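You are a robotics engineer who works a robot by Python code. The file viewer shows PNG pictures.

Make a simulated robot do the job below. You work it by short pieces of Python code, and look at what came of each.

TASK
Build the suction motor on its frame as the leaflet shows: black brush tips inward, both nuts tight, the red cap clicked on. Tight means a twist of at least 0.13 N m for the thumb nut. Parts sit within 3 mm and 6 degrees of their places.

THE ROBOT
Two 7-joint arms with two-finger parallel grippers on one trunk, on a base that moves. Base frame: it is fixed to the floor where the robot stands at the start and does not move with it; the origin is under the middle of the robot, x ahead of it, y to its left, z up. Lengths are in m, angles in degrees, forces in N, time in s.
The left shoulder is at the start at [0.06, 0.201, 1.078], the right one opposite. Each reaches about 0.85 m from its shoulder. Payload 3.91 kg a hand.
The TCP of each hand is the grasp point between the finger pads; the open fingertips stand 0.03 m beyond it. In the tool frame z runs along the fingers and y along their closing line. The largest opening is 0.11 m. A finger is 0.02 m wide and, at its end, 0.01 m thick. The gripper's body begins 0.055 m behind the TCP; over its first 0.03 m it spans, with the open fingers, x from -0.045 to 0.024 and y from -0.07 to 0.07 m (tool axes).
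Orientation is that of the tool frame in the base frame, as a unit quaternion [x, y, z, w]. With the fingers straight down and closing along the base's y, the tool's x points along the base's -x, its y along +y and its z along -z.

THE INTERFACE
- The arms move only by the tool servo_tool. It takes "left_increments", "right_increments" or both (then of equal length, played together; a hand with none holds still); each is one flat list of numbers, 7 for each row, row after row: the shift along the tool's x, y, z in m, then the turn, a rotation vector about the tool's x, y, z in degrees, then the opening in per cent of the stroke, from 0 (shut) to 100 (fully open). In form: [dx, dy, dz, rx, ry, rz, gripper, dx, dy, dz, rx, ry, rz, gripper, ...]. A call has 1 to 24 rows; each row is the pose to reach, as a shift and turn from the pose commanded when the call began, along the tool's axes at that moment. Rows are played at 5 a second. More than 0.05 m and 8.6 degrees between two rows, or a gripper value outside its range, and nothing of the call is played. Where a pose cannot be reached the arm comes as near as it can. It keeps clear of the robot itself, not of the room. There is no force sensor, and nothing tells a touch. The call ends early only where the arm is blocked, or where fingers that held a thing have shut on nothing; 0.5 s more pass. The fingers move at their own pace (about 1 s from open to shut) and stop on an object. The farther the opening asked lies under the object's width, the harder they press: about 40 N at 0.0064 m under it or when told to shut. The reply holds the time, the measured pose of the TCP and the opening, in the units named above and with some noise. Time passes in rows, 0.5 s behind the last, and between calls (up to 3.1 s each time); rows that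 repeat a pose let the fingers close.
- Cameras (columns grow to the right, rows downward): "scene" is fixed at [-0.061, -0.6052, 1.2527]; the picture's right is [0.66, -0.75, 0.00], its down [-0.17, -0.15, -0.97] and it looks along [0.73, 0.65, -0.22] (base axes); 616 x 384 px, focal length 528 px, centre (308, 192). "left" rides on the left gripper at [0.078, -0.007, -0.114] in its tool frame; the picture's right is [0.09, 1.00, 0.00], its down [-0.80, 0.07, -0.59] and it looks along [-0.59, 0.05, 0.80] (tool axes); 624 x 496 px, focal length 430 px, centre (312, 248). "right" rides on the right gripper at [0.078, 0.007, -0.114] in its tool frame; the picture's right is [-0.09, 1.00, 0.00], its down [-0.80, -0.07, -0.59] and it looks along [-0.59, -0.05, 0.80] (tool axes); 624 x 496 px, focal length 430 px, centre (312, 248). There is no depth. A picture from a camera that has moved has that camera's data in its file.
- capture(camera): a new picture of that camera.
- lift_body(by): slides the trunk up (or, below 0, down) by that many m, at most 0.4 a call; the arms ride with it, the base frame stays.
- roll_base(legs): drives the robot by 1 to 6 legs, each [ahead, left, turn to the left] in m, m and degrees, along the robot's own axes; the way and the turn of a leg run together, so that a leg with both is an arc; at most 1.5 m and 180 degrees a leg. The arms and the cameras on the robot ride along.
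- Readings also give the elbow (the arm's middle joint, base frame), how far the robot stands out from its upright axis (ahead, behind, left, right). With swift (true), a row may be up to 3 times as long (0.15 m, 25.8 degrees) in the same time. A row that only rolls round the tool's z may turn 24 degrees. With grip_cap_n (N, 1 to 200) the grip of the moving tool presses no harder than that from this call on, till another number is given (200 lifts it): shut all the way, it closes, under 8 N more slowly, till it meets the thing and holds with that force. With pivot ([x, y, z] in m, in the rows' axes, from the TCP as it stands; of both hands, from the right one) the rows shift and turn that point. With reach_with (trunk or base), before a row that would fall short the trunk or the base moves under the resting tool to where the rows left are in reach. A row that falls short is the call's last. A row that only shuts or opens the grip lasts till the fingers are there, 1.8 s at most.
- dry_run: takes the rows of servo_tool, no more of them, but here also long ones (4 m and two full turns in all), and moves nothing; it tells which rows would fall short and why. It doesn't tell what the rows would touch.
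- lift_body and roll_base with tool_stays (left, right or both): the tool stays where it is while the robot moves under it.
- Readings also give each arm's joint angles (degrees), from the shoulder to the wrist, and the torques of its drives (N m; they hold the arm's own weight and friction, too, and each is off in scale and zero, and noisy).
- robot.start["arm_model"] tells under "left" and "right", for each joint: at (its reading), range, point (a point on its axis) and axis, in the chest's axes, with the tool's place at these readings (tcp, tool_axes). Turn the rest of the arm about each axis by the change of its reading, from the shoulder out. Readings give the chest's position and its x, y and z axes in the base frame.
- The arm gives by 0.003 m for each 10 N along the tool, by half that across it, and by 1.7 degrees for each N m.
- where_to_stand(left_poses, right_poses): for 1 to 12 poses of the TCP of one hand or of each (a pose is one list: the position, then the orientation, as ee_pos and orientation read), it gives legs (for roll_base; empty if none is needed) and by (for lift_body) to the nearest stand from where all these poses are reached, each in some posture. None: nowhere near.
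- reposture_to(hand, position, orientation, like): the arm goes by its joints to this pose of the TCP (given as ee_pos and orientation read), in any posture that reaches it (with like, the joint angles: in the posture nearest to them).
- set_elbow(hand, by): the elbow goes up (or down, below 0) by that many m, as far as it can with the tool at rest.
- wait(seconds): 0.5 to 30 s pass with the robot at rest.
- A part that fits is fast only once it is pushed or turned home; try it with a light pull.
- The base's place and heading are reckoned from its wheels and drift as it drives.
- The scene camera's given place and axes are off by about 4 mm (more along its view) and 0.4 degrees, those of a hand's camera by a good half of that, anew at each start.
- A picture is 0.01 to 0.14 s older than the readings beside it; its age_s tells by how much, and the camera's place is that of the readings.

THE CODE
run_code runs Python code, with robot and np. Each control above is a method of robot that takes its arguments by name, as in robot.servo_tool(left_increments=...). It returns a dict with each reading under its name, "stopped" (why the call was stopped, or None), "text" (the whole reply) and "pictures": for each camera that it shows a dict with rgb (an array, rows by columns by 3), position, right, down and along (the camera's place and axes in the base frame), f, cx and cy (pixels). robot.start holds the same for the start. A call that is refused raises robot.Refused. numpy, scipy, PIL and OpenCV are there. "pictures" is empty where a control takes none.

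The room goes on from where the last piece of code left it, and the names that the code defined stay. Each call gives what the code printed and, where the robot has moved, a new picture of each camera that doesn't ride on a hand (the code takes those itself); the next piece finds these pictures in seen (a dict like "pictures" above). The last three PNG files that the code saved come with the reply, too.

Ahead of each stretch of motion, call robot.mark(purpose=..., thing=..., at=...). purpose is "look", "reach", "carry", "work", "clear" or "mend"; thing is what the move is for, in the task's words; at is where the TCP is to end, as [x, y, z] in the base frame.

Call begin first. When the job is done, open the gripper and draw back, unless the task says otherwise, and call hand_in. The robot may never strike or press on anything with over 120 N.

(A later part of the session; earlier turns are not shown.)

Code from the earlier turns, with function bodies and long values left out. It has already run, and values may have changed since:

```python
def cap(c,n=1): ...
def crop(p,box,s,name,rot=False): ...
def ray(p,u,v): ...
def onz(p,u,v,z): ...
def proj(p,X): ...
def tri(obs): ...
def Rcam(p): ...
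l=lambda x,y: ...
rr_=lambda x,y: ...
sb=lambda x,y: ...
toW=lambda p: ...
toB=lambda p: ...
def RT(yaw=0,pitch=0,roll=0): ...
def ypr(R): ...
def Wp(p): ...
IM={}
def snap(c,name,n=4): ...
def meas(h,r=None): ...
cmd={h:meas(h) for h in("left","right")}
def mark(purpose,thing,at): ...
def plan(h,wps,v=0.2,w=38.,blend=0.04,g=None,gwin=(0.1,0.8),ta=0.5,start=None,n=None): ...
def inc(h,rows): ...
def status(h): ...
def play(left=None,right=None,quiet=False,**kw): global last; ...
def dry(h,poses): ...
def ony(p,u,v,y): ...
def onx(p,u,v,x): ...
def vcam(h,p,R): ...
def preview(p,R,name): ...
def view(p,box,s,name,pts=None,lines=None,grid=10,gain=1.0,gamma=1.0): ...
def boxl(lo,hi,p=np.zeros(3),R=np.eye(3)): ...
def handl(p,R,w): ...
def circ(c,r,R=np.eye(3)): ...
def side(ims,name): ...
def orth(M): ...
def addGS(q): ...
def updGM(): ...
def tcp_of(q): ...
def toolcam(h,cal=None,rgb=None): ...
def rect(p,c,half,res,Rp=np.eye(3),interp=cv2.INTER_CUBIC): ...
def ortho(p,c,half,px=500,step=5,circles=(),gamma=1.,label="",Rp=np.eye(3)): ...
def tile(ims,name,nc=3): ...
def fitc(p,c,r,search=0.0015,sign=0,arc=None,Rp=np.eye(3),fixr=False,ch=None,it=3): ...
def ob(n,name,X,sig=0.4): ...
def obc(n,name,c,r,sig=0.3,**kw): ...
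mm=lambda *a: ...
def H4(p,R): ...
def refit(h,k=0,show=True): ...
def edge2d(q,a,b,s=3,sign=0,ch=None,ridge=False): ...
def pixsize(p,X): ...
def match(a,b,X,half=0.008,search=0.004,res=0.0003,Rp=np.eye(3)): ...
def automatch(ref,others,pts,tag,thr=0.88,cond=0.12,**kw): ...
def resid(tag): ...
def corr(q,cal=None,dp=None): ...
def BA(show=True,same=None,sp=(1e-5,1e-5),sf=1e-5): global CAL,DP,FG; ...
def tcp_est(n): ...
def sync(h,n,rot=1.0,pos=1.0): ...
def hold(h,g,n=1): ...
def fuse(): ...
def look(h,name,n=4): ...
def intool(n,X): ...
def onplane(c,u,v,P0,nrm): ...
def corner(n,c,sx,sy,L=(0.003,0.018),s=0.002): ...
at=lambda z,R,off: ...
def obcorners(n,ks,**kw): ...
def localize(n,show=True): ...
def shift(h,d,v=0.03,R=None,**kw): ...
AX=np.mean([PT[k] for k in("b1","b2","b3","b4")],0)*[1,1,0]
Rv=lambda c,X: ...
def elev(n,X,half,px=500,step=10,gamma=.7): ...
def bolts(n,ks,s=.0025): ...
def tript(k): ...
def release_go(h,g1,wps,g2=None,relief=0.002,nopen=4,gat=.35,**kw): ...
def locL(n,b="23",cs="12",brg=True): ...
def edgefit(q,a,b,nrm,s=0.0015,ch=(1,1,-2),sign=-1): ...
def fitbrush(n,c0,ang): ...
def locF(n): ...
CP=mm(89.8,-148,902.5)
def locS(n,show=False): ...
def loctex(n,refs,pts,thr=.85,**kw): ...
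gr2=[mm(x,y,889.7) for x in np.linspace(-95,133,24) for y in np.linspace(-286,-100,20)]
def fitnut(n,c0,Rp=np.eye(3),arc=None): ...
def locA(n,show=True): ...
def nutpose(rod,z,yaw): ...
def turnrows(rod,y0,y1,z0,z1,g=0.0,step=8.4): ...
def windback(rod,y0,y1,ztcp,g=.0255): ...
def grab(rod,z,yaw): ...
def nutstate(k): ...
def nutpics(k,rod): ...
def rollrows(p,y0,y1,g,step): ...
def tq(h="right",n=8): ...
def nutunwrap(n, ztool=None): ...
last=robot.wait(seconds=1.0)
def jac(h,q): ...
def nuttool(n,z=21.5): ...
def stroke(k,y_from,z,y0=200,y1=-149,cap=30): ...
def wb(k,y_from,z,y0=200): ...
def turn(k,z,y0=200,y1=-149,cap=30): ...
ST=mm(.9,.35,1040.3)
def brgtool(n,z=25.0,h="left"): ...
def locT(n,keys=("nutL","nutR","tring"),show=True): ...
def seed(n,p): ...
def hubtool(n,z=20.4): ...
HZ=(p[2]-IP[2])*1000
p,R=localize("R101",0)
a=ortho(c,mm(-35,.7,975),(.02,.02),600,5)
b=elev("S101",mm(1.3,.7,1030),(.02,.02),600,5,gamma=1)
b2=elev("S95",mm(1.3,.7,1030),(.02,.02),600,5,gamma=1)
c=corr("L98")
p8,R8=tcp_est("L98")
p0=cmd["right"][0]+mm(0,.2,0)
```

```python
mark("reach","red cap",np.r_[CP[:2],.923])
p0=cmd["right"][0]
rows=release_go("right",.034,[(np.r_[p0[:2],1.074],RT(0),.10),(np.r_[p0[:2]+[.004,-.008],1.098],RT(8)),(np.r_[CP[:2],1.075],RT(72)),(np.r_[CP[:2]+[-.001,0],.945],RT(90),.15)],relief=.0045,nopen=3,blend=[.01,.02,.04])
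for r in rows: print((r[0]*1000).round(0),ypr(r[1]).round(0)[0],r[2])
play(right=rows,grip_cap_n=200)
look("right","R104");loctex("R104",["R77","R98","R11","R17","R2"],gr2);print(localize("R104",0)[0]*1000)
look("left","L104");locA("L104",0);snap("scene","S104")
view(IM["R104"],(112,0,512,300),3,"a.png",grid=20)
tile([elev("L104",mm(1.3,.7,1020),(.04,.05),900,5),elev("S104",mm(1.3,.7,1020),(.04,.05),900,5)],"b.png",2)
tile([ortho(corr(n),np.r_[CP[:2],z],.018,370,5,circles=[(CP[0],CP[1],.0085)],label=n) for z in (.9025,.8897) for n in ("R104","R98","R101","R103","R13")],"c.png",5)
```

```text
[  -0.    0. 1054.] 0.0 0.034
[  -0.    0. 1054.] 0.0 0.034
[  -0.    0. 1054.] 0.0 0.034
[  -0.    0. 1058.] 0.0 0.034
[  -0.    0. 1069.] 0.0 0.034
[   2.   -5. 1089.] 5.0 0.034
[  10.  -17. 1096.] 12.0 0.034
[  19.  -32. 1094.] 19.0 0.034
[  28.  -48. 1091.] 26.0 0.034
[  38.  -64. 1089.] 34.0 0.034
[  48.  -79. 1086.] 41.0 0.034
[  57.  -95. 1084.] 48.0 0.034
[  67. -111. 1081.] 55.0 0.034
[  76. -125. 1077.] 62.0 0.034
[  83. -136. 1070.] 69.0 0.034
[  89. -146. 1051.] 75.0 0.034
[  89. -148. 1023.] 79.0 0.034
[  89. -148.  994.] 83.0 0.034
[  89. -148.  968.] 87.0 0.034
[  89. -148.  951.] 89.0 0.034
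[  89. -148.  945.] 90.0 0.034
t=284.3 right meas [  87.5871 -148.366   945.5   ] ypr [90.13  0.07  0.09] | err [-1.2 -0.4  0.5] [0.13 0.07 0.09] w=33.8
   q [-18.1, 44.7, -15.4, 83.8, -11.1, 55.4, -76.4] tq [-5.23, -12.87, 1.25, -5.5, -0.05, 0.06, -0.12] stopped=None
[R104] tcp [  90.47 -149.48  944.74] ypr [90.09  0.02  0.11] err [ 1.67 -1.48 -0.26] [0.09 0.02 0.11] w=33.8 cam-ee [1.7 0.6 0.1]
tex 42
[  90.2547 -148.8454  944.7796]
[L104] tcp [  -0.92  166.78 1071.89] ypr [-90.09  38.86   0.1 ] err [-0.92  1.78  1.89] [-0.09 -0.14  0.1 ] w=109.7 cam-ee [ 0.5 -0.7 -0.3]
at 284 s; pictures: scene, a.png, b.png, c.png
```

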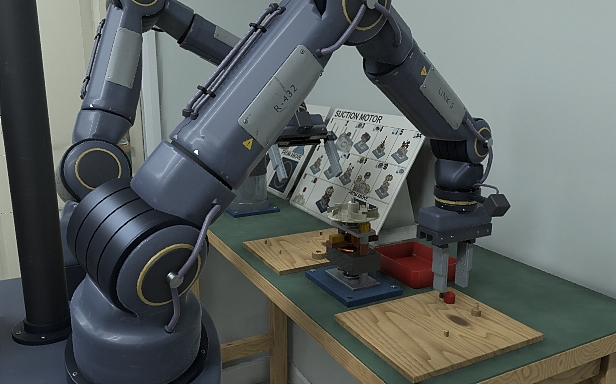

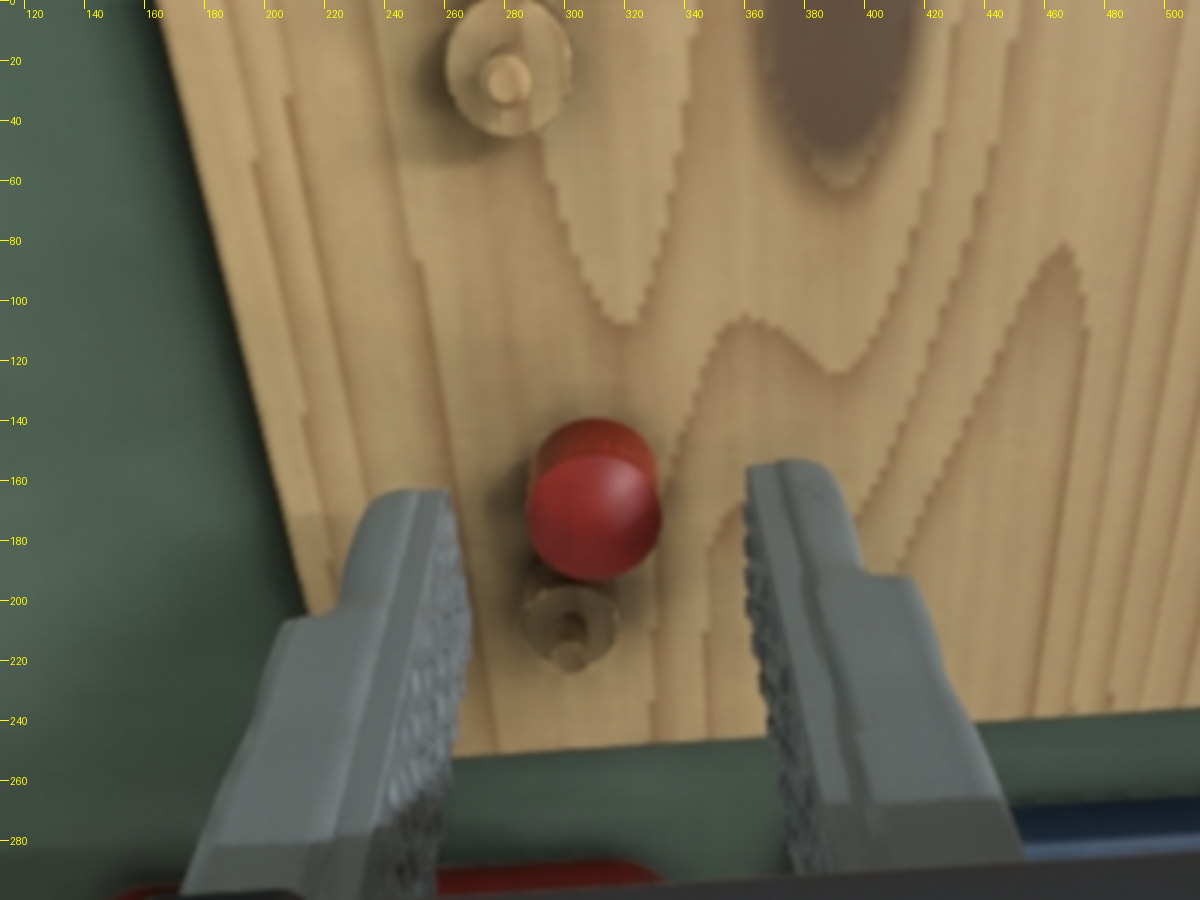

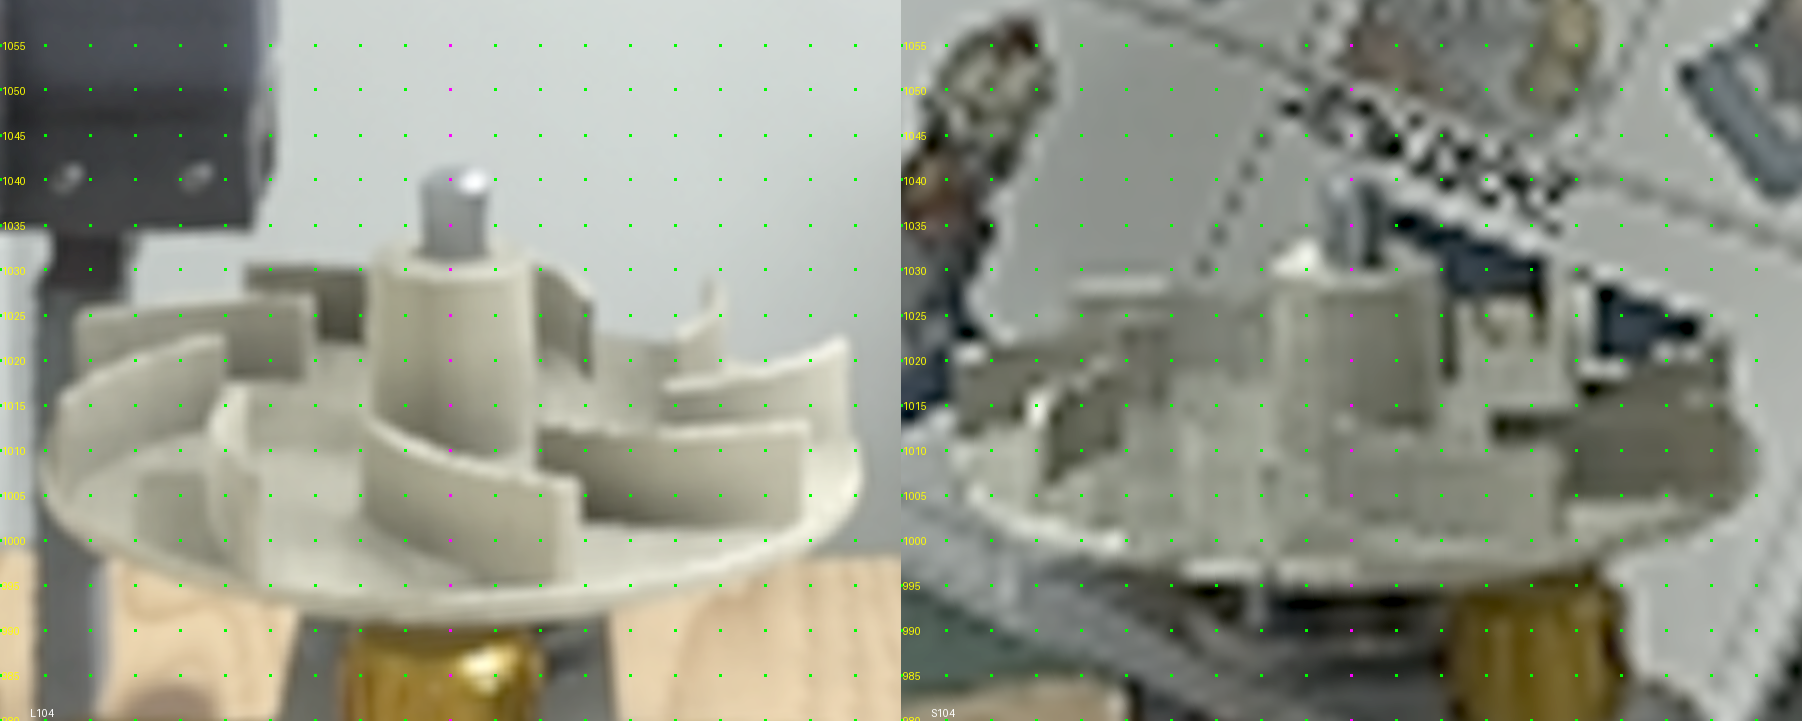

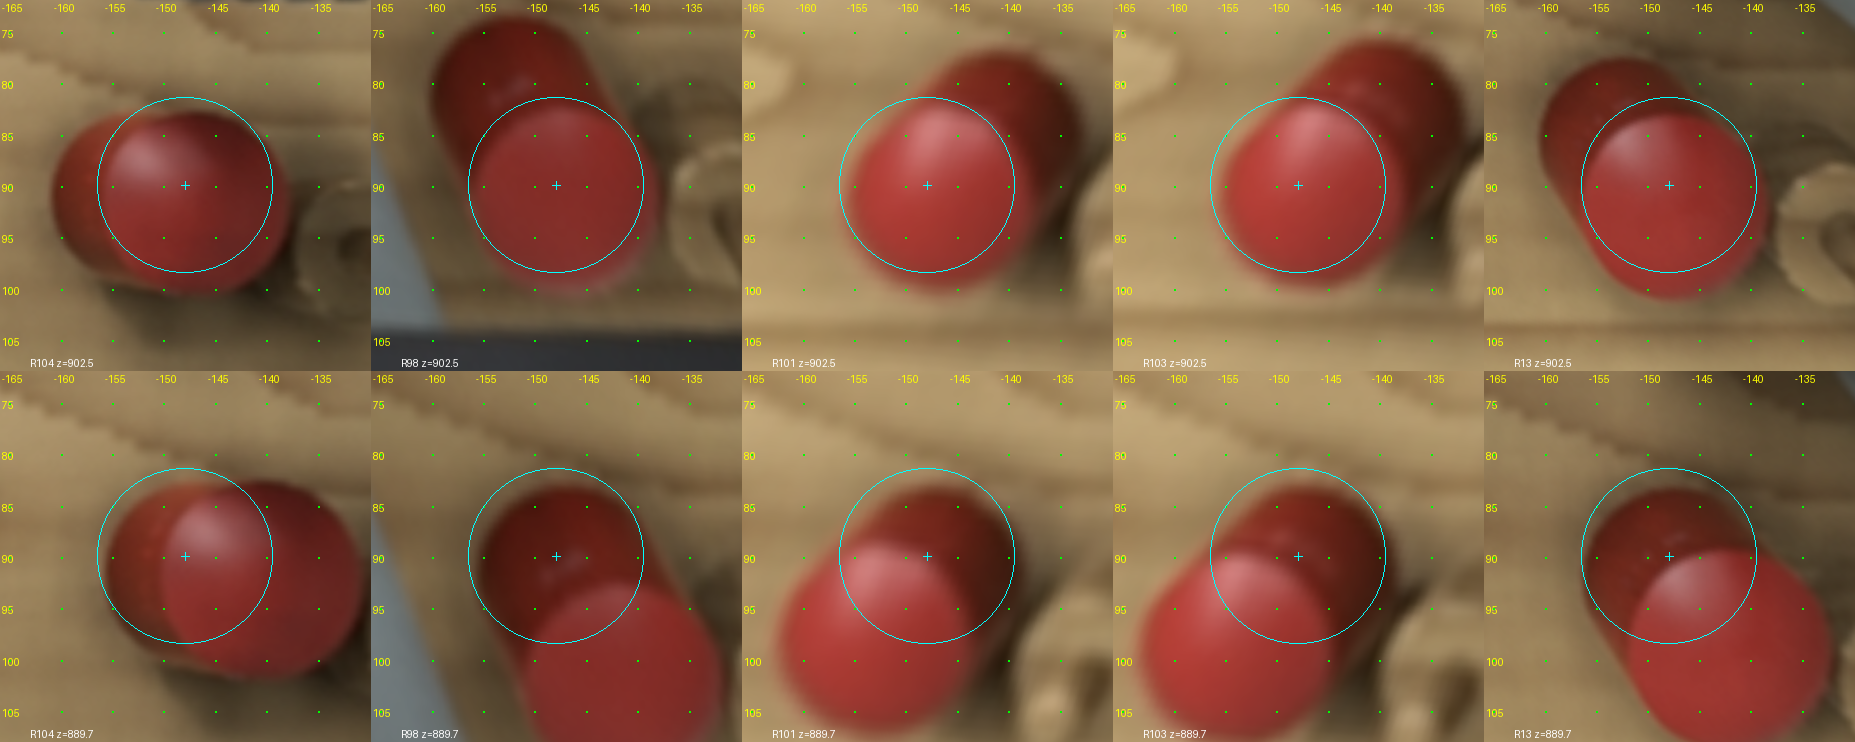

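```python
CP=mm(91.5,-146.85,902.8)
def captool(n,z=19.8):
    c=dict(toolcam("right"));c["rgb"]=IM[n]["rgb"]
    for k in ("f","cx","cy"): c[k]=IM[n][k]
    X,r,e,ok=fitc(c,mm(0,0,z),.009,sign=-1,ch=[1,-1.3,0],search=.002,arc=[(100,260)],fixr=True)
    X2,r2,e2,ok2=fitc(c,mm(0,0,z+13.1),.009,sign=-1,ch=[1,-1.3,0],search=.002,arc=[(-65,65)],fixr=True)
    print(n,"top",(X*1000).round(2),round(e,3),round(ok,2),"bottom",(X2*1000).round(2),round(e2,3),round(ok2,2));return X,X2
p,R=tcp_est("R104");captool("R104",(p[2]-CP[2])*1000);print(intool("R104",CP)*1000)
q0=cmd["right"][0];d=np.r_[CP[:2],.9228]-p
play(right=plan("right",[(q0+d*[1,1,.4],None),(q0+d,None)],v=.035,ta=.3,blend=.004))
look("right","R105");loctex("R105",["R104","R77","R98"],gr2);p,R=localize("R105",0);print(p*1000)
captool("R105",(p[2]-CP[2])*1000);print(intool("R105",CP)*1000)
view(IM["R105"],(212,110,412,290),4,"a.png",grid=20)
```

```text
R104 top [-1.64 -1.5  41.98] 0.051 1.0 bottom [-2.06 -1.28 55.08] 0.035 1.0
[-1.9643 -1.3268 41.9785]
t=285.8 right meas [  88.6942 -146.2272  924.    ] ypr [90.06  0.06  0.09] | err [-1.4 -0.2  1. ] [0.06 0.06 0.09] w=33.8
   q [-17.3, 47.0, -15.1, 84.3, -11.1, 52.6, -76.1] tq [-5.12, -13.2, 1.41, -5.3, 0.05, -0.1, -0.1] stopped=None
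[R105] tcp [  90.86 -147.18  923.2 ] ypr [90.02  0.03  0.12] err [ 0.81 -1.17  0.18] [0.02 0.03 0.12] w=33.8 cam-ee [ 0.3  0.9 -0. ]
tex 56
[  91.1459 -146.8404  923.1218]
R105 top [ 0.42 -0.45 20.32] 0.083 1.0 bottom [ 0.05 -0.28 33.42] 0.042 1.0
[ 0.0176 -0.3989 20.321 ]
at 286 s; pictures: scene, a.png
```

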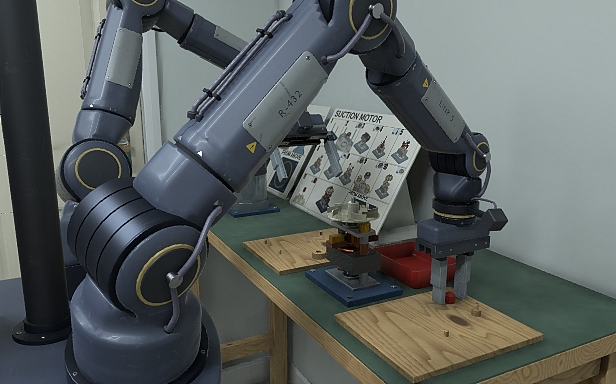

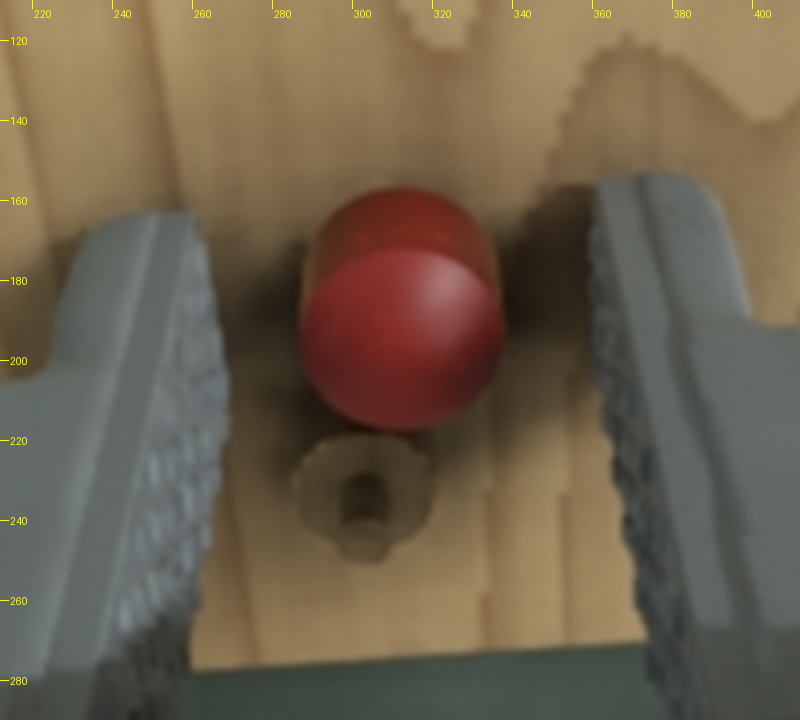

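```python
play(right=hold("right",0.0,4),grip_cap_n=35)
look("right","R106");loctex("R106",["R104","R77","R98"],gr2);p,R=localize("R106",0);print(p*1000)
CZ=(p[2]-CP[2])*1000;X,X2=captool("R106",CZ)
assert .0155<last["right_width"]<.0185 and np.linalg.norm(X2[:2])<.0012
mark("carry","red cap",np.r_[AX[:2],1.065])
p0=cmd["right"][0]
wps=[(np.r_[p0[:2],.965],None,.10),(np.r_[p0[:2]+[-.012,.02],1.090],None,.18),(mm(.2,.6,1112),None,.18),(mm(.2,.6,1079),None,.06)]
rows=plan("right",wps,blend=[.015,.04,.025])
play(right=rows)
look("right","R107");locA("R107");loctex("R107",["R104","R101","R77","R98","R17","R2"],gr2);p,R=localize("R107",0);print(p*1000);X,X2=captool("R107",CZ)
look("left","L107");locA("L107");snap("scene","S107")
view(IM["R107"],(112,0,512,300),3,"a.png",grid=20)
tile([elev("L107",mm(1.3,.7,1042),(.025,.025),750,5),elev("S107",mm(1.3,.7,1042),(.025,.025),750,5)],"b.png",2)
```

```text
t=287.7 right meas [  88.3424 -146.148   923.8   ] ypr [90.06  0.09 -0.06] | err [-1.7 -0.1  0.8] [ 0.06  0.09 -0.06] w=16.5
   q [-17.3, 46.9, -15.1, 84.5, -11.2, 52.4, -76.0] tq [-5.46, -13.61, 1.17, -4.81, 0.03, -0.01, -0.08] stopped=None
[R106] tcp [  90.31 -148.05  922.75] ypr [90.06  0.04  0.01] err [ 0.26 -2.04 -0.27] [0.06 0.04 0.01] w=16.5 cam-ee [-0.1 -1.  -0.5]
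tex 51
[  90.7844 -146.8418  923.0025]
R106 top [-0.07 -0.35 20.2 ] 0.298 1.0 bottom [-0.28 -0.13 33.3 ] 0.036 0.91
t=291.1 right meas [  -0.0858    0.5026 1077.7   ] ypr [90.06  0.09 -0.06] | err [-0.3 -0.1 -1.3] [ 0.06  0.09 -0.06] w=16.5
   q [-42.0, 34.9, -13.0, 84.6, -10.3, 71.7, -55.0] tq [-4.36, -10.38, 1.3, -5.56, 0.0, -0.06, -0.04] stopped=None
[R107] tcp [   1.45   -0.87 1077.12] ypr [90.    0.05 -0.04] err [ 1.25 -1.47 -1.88] [ 0.    0.05 -0.04] w=16.5 cam-ee [-1.   0.1  0.4]
<R107> tcp [   1.36   -0.21 1077.58] ypr [90.    0.09 -0.04] dp [ 0.13  0.7   0.01 -0.71  0.14  0.02] res [0.2 1.4]
   used ['sock']
tex 0
[   1.3613   -0.2078 1077.5833]
R107 top [ 0.3 -0.1 20.2] 0.075 1.0 bottom [-0.2  -0.17 33.3 ] 0.101 1.0
[L107] tcp [  -0.85  167.17 1071.82] ypr [-90.08  38.88   0.1 ] err [-0.85  2.17  1.82] [-0.08 -0.12  0.1 ] w=109.7 cam-ee [ 0.4 -0.6 -0.2]
<L107> tcp [  -0.22  167.43 1071.54] ypr [-90.08  38.86   0.12] dp [ 0.59 -0.25 -0.14  0.29  0.51  0.22] res [ 0.2 -0.1  0.3 -0.2]
   used ['b2', 'b4']
at 291 s; pictures: scene, a.png, b.png
```

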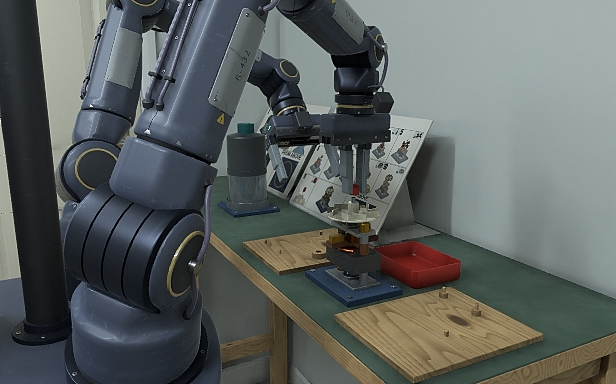

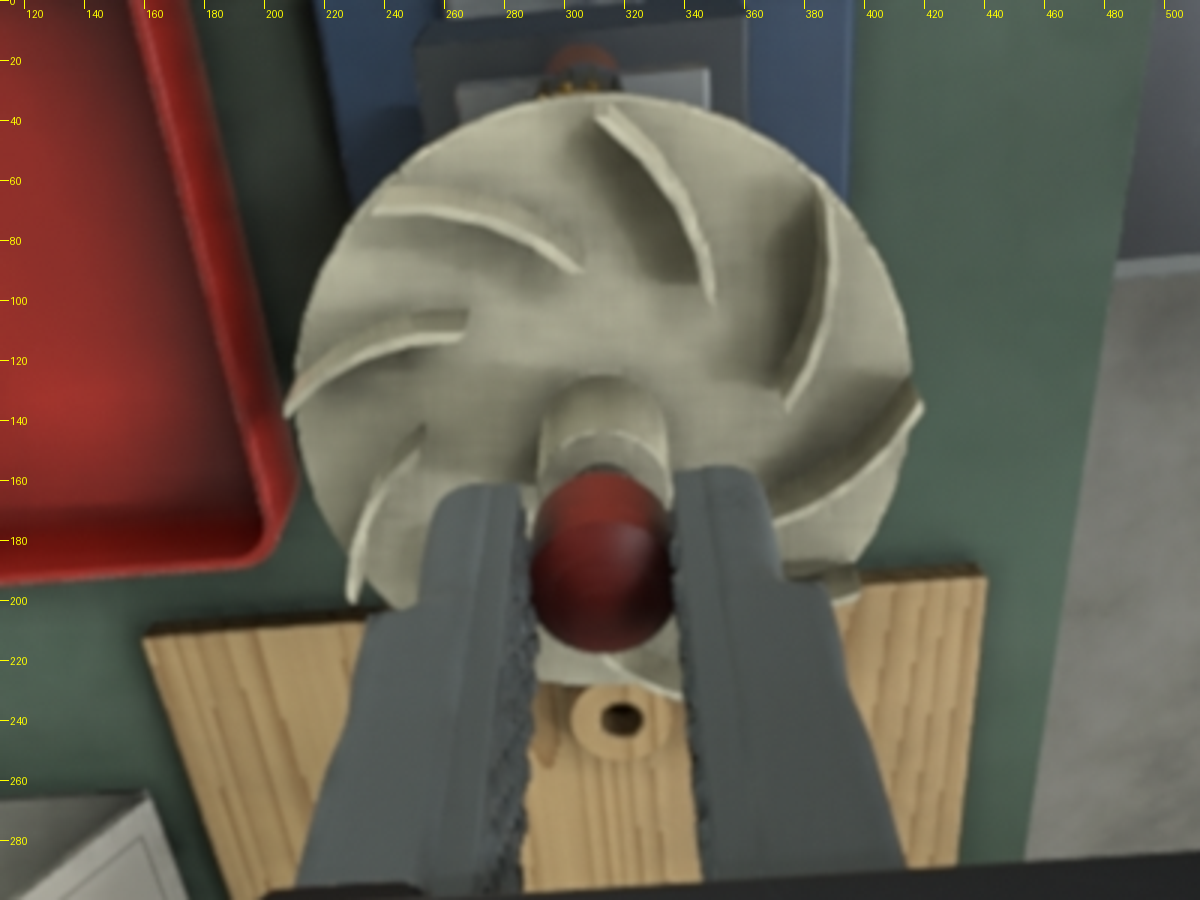

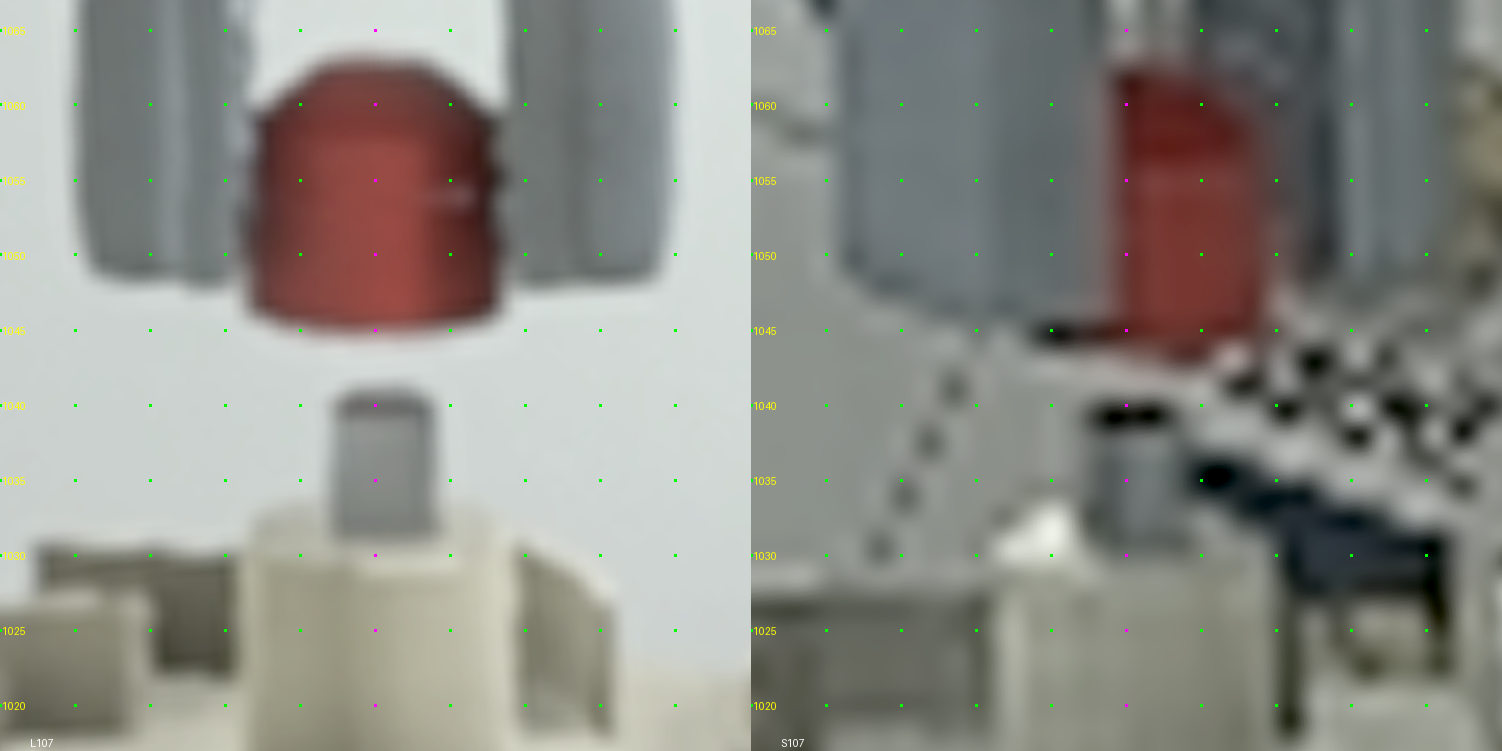

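```python
def tc_(n,h="right"):
    c=dict(toolcam(h));c["rgb"]=IM[n]["rgb"]
    for k in ("f","cx","cy"): c[k]=IM[n][k]
    return c
def disc(n,z):
    c=tc_(n);X,r,e,ok=fitc(c,mm(0,0,z),.045,sign=-1,search=.0025,arc=[(-105,105),(172,182)])
    X2=c["position"]+(X-c["position"])*.04505/r;print(n,"disc",(X*1000).round(2),round(r*1000,2),"by size",(X2*1000).round(2),round(e,3),round(ok,2));return X2
disc("R103",41.6);disc("R101",41.6);D=disc("R107",68.2)
c=tc_("R107")
hz=D[2]-.021
tile([ortho(c,np.r_[0,0,hz],.014,600,2,circles=[(D[0],D[1],.009),(D[0],D[1],.004)],gamma=1.3),ortho(tc_("R103"),mm(0,0,20.6),.014,600,2,circles=[(0,0,.009),(0,0,.004)]),ortho(tc_("R103"),mm(0,0,11.9),.014,600,2,circles=[(0,0,.0029)])],"a.png",3)
```

```text
R103 disc [-0.24  0.06 41.6 ] 45.16 by size [-0.05  0.08 41.21] 0.098 0.99
R101 disc [-0.28  0.08 41.6 ] 45.18 by size [-0.07  0.1  41.17] 0.089 1.0
R107 disc [-0.45  0.04 68.2 ] 45.2 by size [-0.21  0.06 67.61] 0.052 0.96
at 291 s; pictures: a.png
```

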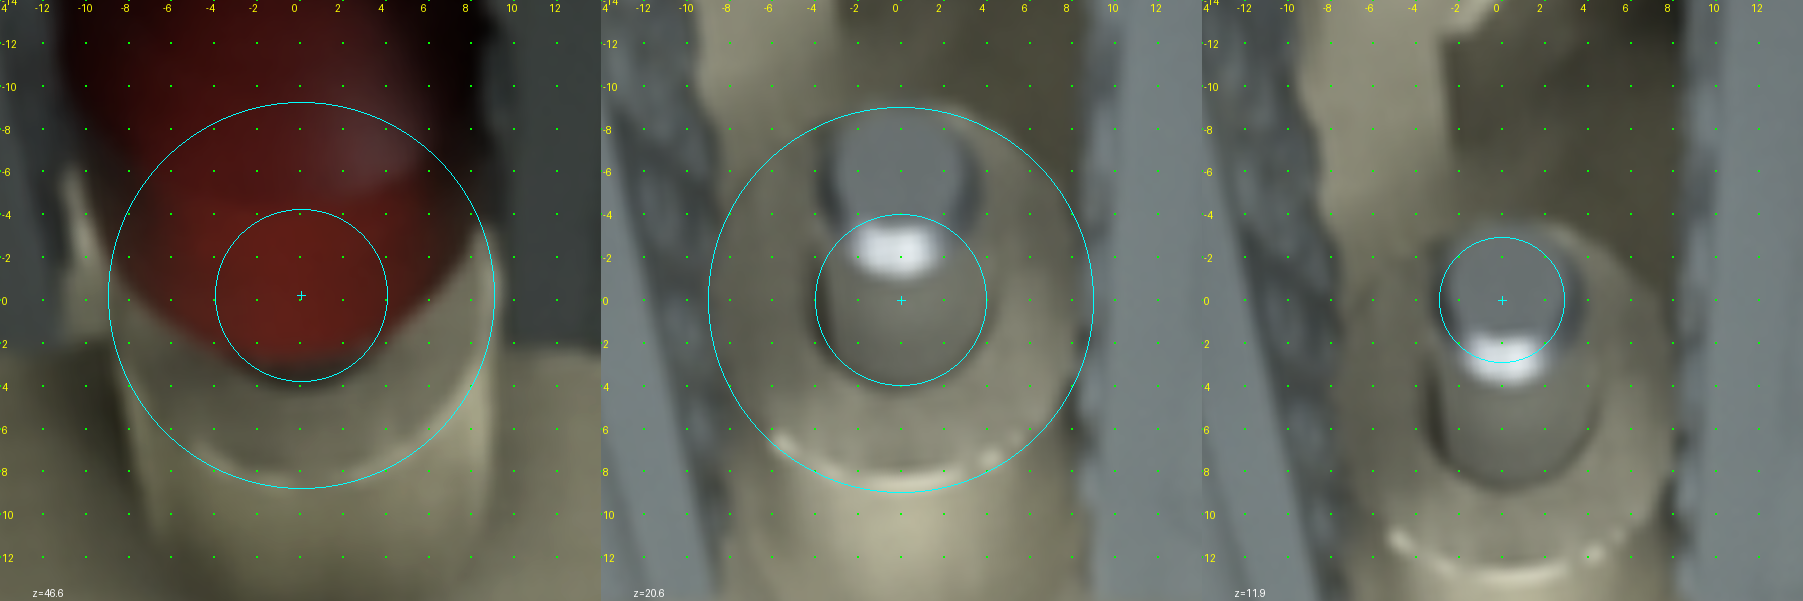

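```python
TQ0=np.array(last["right_joint torques"])
def force(h="right",t0=None):
    J=jac(h,last[h+"_joint angles"]);f=np.linalg.lstsq(J[:,:3],np.array(last[h+"_joint torques"])-(TQ0 if t0 is None else t0),rcond=None)[0];print("force by hand",f.round(1));return f
def capstate(k):
    force();look("right",f"R{k}");D=disc(f"R{k}",(meas("right")[0][2]*1000-1011));print("tcp z by disc",round(1011.05+D[2]*1000,2));captool(f"R{k}",CZ)
    look("left",f"L{k}");locA(f"L{k}",0);snap("scene",f"S{k}")
    tile([view(IM[f"R{k}"],(252,120,372,240),5,None,grid=20),elev(f"L{k}",mm(1.3,.7,1038),(.02,.02),600,5),elev(f"S{k}",mm(1.3,.7,1038),(.02,.02),600,5)],"a.png",3)
p0=cmd["right"][0]+mm(-.4,0,0)
play(right=plan("right",[(p0-mm(0,0,2.5),None),(p0-mm(0,0,9.5),None)],v=.02,ta=.3,blend=.001))
capstate(108)
```

```text
t=292.3 right meas [  -0.976     0.5894 1069.4   ] ypr [90.06  0.09 -0.06] | err [-0.8 -0.  -0.1] [ 0.06  0.09 -0.06] w=16.5
   q [-41.7, 35.4, -13.0, 85.6, -10.3, 70.2, -54.9] tq [-3.73, -10.02, 1.26, -5.42, 0.02, -0.1, -0.12] stopped=None
force by hand [ 0.6 -0.3 -1.1]
[R108] tcp [   0.98   -0.47 1068.46] ypr [90.05  0.    0.01] err [ 1.18 -1.07 -1.04] [0.05 0.   0.01] w=16.5 cam-ee [-0.1  0.7 -0.3]
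R108 disc [ 0.47 -0.23 58.4 ] 45.0 by size [ 0.39 -0.23 58.59] 0.059 0.93
tcp z by disc 1069.64
R108 top [ 0.25 -0.15 20.2 ] 0.069 1.0 bottom [-0.14 -0.12 33.3 ] 0.083 1.0
[L108] tcp [  -0.84  167.12 1071.82] ypr [-90.09  38.88   0.1 ] err [-0.84  2.12  1.82] [-0.09 -0.12  0.1 ] w=109.7 cam-ee [ 0.4 -0.7 -0.2]
at 292 s; pictures: scene, a.png
```

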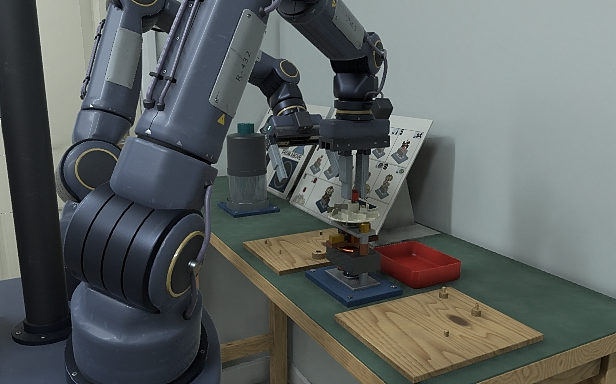

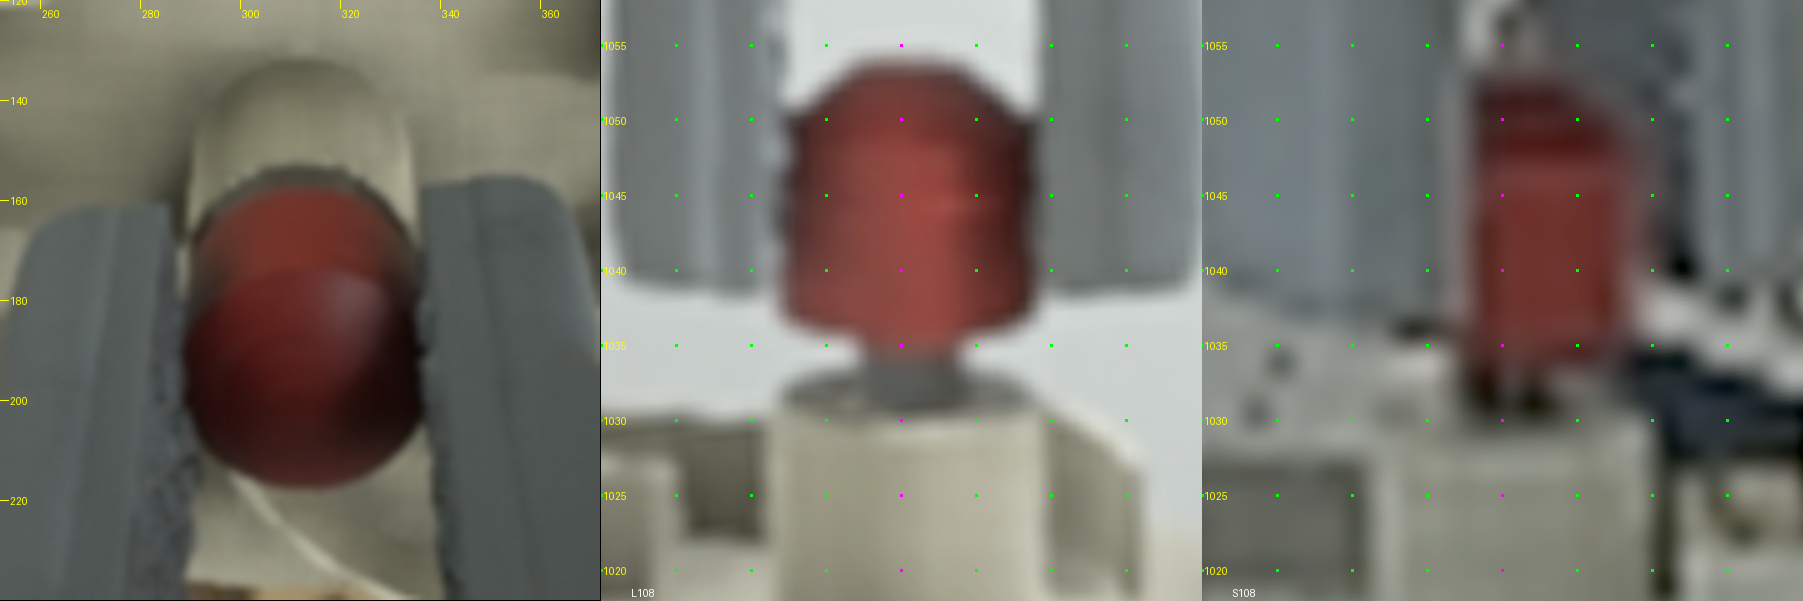

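```python
mark("work","red cap",np.r_[AX[:2],1.065])
shift("right",mm(0,-.3,-9.3),v=.015)
capstate(109)
```

```text
t=293.4 right meas [  -1.1269    0.4243 1065.3   ] ypr [90.06  0.22  0.12] | err [-0.9  0.1  5.1] [0.06 0.22 0.12] w=16.5
   q [-41.4, 35.7, -12.9, 86.0, -10.3, 69.4, -55.0] tq [-2.57, -6.89, 0.88, -3.58, -0.08, -0.07, -0.12] stopped=None
force by hand [ 1.3 -0.1 -8.8]
[R109] tcp [   1.57   -0.2  1064.74] ypr [90.    0.16  0.06] err [ 1.77 -0.5   4.54] [0.   0.16 0.06] w=16.5 cam-ee [1.3 1.5 0.5]
R109 disc [ 0.12  0.08 54.3 ] 45.17 by size [ 0.32  0.1  53.86] 0.051 0.93
tcp z by disc 1064.91
R109 top [ 0.21 -0.15 20.2 ] 0.079 1.0 bottom [-0.22  0.03 33.3 ] 0.073 1.0
[L109] tcp [  -1.12  167.17 1071.72] ypr [-90.09  38.88   0.11] err [-1.12  2.17  1.72] [-0.09 -0.12  0.11] w=109.7 cam-ee [ 0.3 -0.7 -0.2]
at 293 s; pictures: scene, a.png
```

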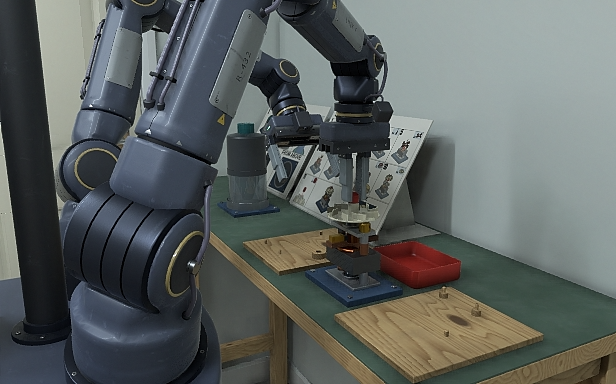

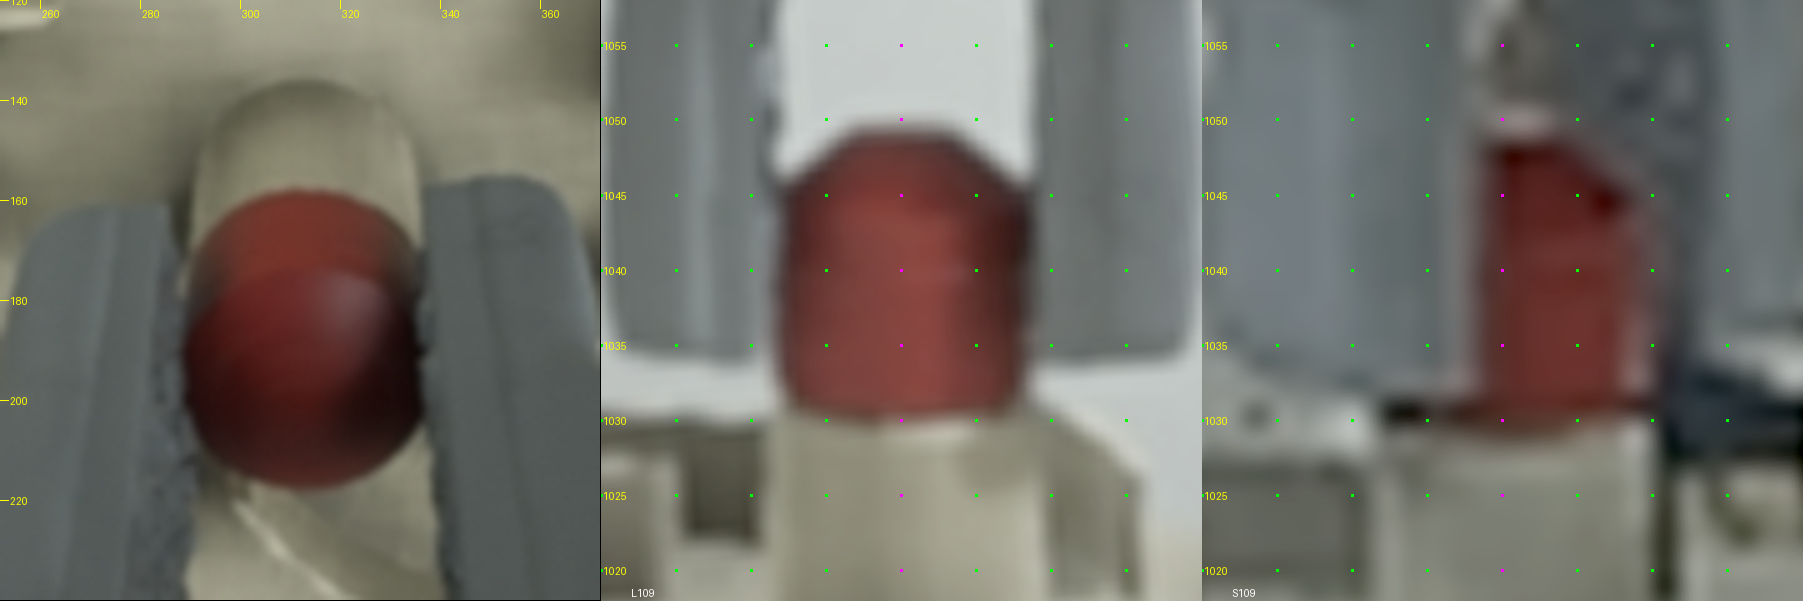

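```python
shift("right",mm(0,0,-4.2),v=.02)
capstate(110)
```

```text
t=294.1 right meas [  -0.7676    0.8836 1065.2   ] ypr [90.06  0.28 -0.19] | err [-0.6  0.6  9.2] [ 0.06  0.28 -0.19] w=16.5
   q [-41.3, 35.8, -12.9, 86.0, -10.3, 69.1, -55.0] tq [-1.35, -3.18, 0.38, -0.35, 0.02, -0.19, -0.1] stopped=None
force by hand [  0.6  -0.4 -18.3]
[R110] tcp [   1.62    0.4  1064.33] ypr [90.04  0.25 -0.2 ] err [1.82 0.1  8.33] [ 0.04  0.25 -0.2 ] w=16.5 cam-ee [ 0.7  1.7 -0.2]
R110 disc [ 0.55  0.57 54.2 ] 45.13 by size [ 0.68  0.58 53.91] 0.056 0.95
tcp z by disc 1064.96
R110 top [ 0.21 -0.17 20.2 ] 0.075 1.0 bottom [-0.17  0.18 33.3 ] 0.086 1.0
[L110] tcp [  -1.37  167.12 1071.81] ypr [-90.21  38.92   0.13] err [-1.37  2.12  1.81] [-0.21 -0.08  0.13] w=109.7 cam-ee [ 0.4 -0.7 -0.2]
at 294 s; pictures: scene, a.png
```

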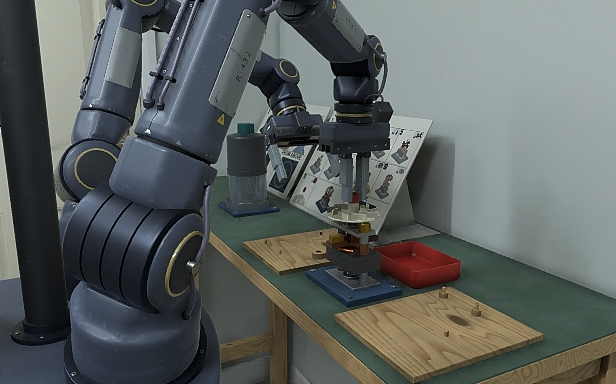

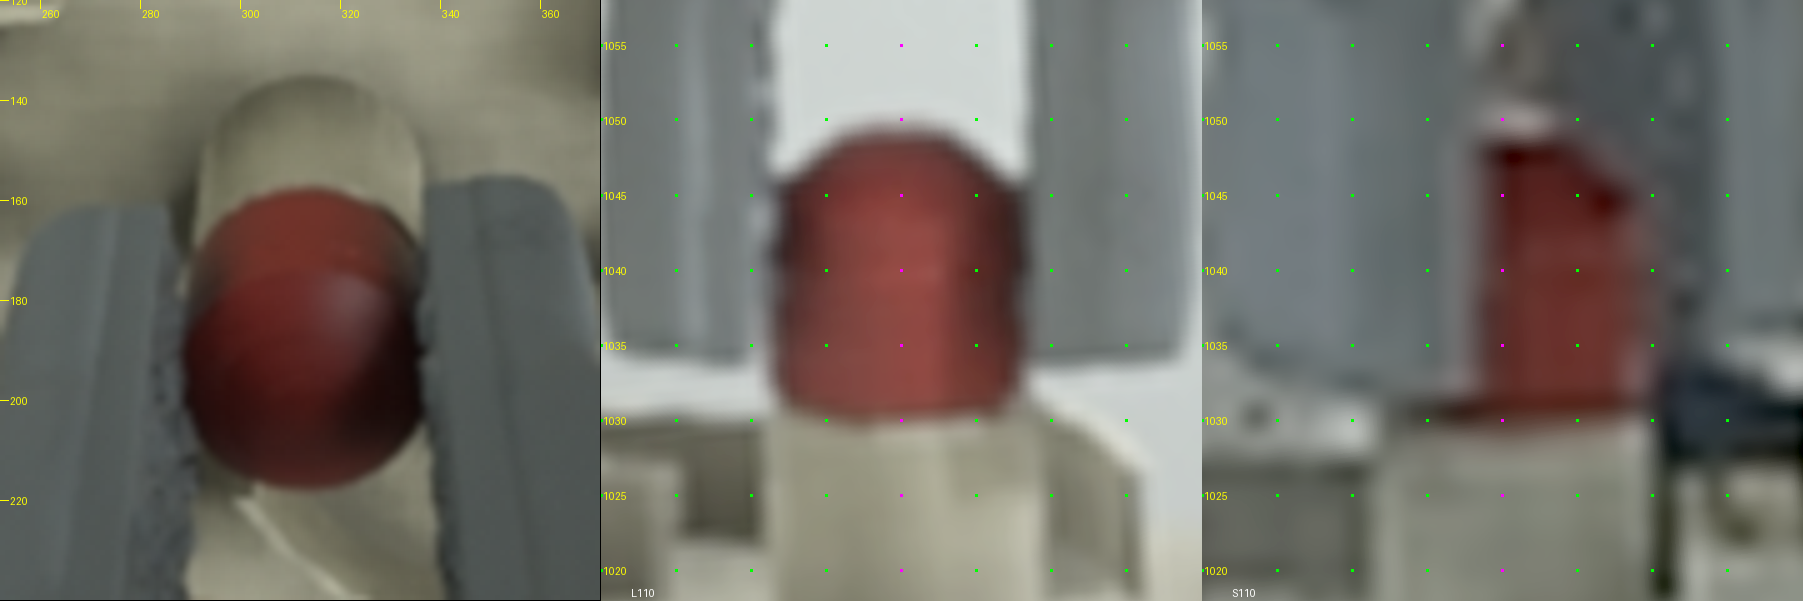

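```python
p0=cmd["right"][0]
play(right=plan("right",[(np.r_[p0[:2],1.0675],None)],v=.025,ta=.3))
capstate(111)
```

```text
t=295.3 right meas [  -1.5362    0.3743 1065.5   ] ypr [89.97  0.09 -0.06] | err [-1.3  0.1 -2. ] [-0.03  0.09 -0.06] w=16.5
   q [-41.4, 35.4, -12.8, 86.2, -10.4, 69.4, -54.8] tq [-4.77, -13.0, 1.07, -6.76, -0.33, 0.27, -0.05] stopped=None
force by hand [-0.9 -1.9  6.3]
[R111] tcp [   1.34   -0.7  1064.91] ypr [89.94  0.13 -0.01] err [ 1.54 -1.   -2.59] [-0.06  0.13 -0.01] w=16.5 cam-ee [1.6 0.5 0.4]
R111 disc [ 0.09 -0.34 54.5 ] 45.12 by size [ 0.2  -0.33 54.24] 0.059 0.96
tcp z by disc 1065.29
R111 top [ 0.14 -0.2  20.2 ] 0.076 1.0 bottom [-0.3  -0.18 33.3 ] 0.045 1.0
[L111] tcp [  -0.69  167.32 1072.02] ypr [-90.1   38.91   0.14] err [-0.69  2.32  2.02] [-0.1  -0.09  0.14] w=109.7 cam-ee [ 0.4 -0.6 -0.2]
at 295 s; pictures: scene, a.png
```

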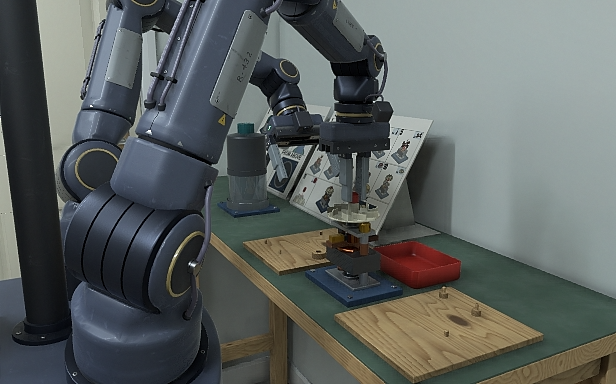

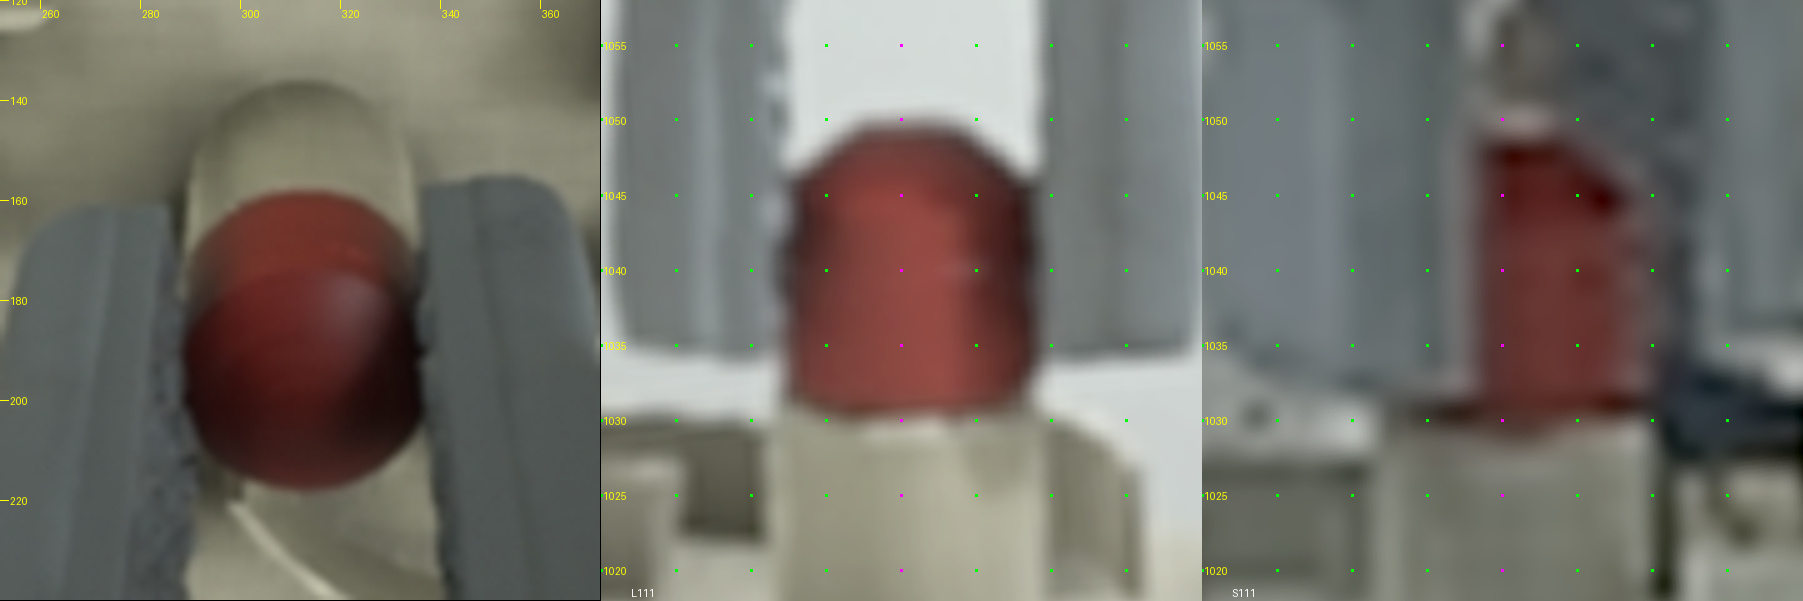

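```python
tgt=mm(-90,-170,1100)
mark("clear","red cap",tgt)
p0=cmd["right"][0]
rows=release_go("right",.04,[(np.r_[p0[:2],1.088],None,.10),(np.r_[p0[:2]+[-.005,-.01],1.115],RT(89,2)),(tgt,RT(62,32))],g2=.09,relief=-.0025,nopen=3,gat=.55,blend=[.01,.02])
dry("right",[(r[0],r[1]) for r in rows])
for b in rows: print((b[0]*1000).round(0),ypr(b[1]).round(0),b[2])
play(right=rows,grip_cap_n=200)
look("right","R112");locA("R112");look("left","L112");locA("L112");snap("scene","S112")
tile([elev(n,mm(1.3,.7,975),(.095,.07),620,10) for n in ("R112","L112","S112")],"a.png",3)
tile([view(IM[n],(0,0,624,330),1.5,None,grid=0).rotate(180) for n in ("L112","R112")],"b.png",2)
tile([elev(n,mm(1.3,.7,1025),(.035,.05),900,5) for n in ("R112","L112")],"c.png",2)
```

```text
every row is in reach
[  -0.    0. 1065.] [90. -0.  0.] 0.04
[  -0.    0. 1065.] [90. -0.  0.] 0.04
[  -0.    0. 1065.] [90. -0.  0.] 0.04
[  -0.    0. 1069.] [90. -0.  0.] 0.04
[  -0.    0. 1080.] [90. -0.  0.] 0.04
[  -4.   -8. 1107.] [89.  1. -0.] 0.04
[ -18.  -33. 1113.] [85.  6. -1.] 0.04
[ -33.  -62. 1110.] [81. 12. -2.] 0.04
[ -48.  -91. 1107.] [76. 17. -2.] 0.09
[ -63. -120. 1105.] [71. 23. -2.] 0.09
[ -78. -147. 1102.] [66. 28. -1.] 0.09
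[ -87. -164. 1101.] [63. 31. -0.] 0.09
[ -90. -170. 1100.] [62. 32.  0.] 0.09
t=298.9 right meas [ -88.9653 -169.222  1099.8   ] ypr [61.98 32.19 -0.13] | err [ 1.   0.8 -0.2] [-0.02  0.19 -0.13] w=90.3
   q [-24.9, -7.0, -22.3, 120.7, 6.9, 50.8, -65.7] tq [-1.91, -1.45, 2.47, -5.45, 0.47, -0.28, -0.07] stopped=None
[R112] tcp [ -86.96 -170.19 1098.41] ypr [61.92 32.14 -0.1 ] err [ 3.04 -0.19 -1.59] [-0.08  0.14 -0.1 ] w=90.3 cam-ee [-0.1  0.7 -1.2]
<R112> tcp [ -87.25 -169.85 1098.73] ypr [61.93 32.16 -0.08] dp [ 0.37  0.28  0.01 -0.34  0.49  0.18] res [ 0.1  0.2  0.6  0.2 -0.1 -0. ]
   used ['b1', 'b2', 'b3']
[L112] tcp [  -0.81  166.38 1071.92] ypr [-90.1   38.88   0.15] err [-0.81  1.38  1.92] [-0.1  -0.12  0.15] w=109.7 cam-ee [ 0.3 -0.7 -0.2]
<L112> tcp [  -0.27  166.66 1071.52] ypr [-90.09  38.85   0.16] dp [ 0.5  -0.37 -0.15  0.4   0.48  0.13] res [ 0.3  0.1  0.1 -0.5]
   used ['b2', 'b4']
at 299 s; pictures: scene, a.png, b.png, c.png
```

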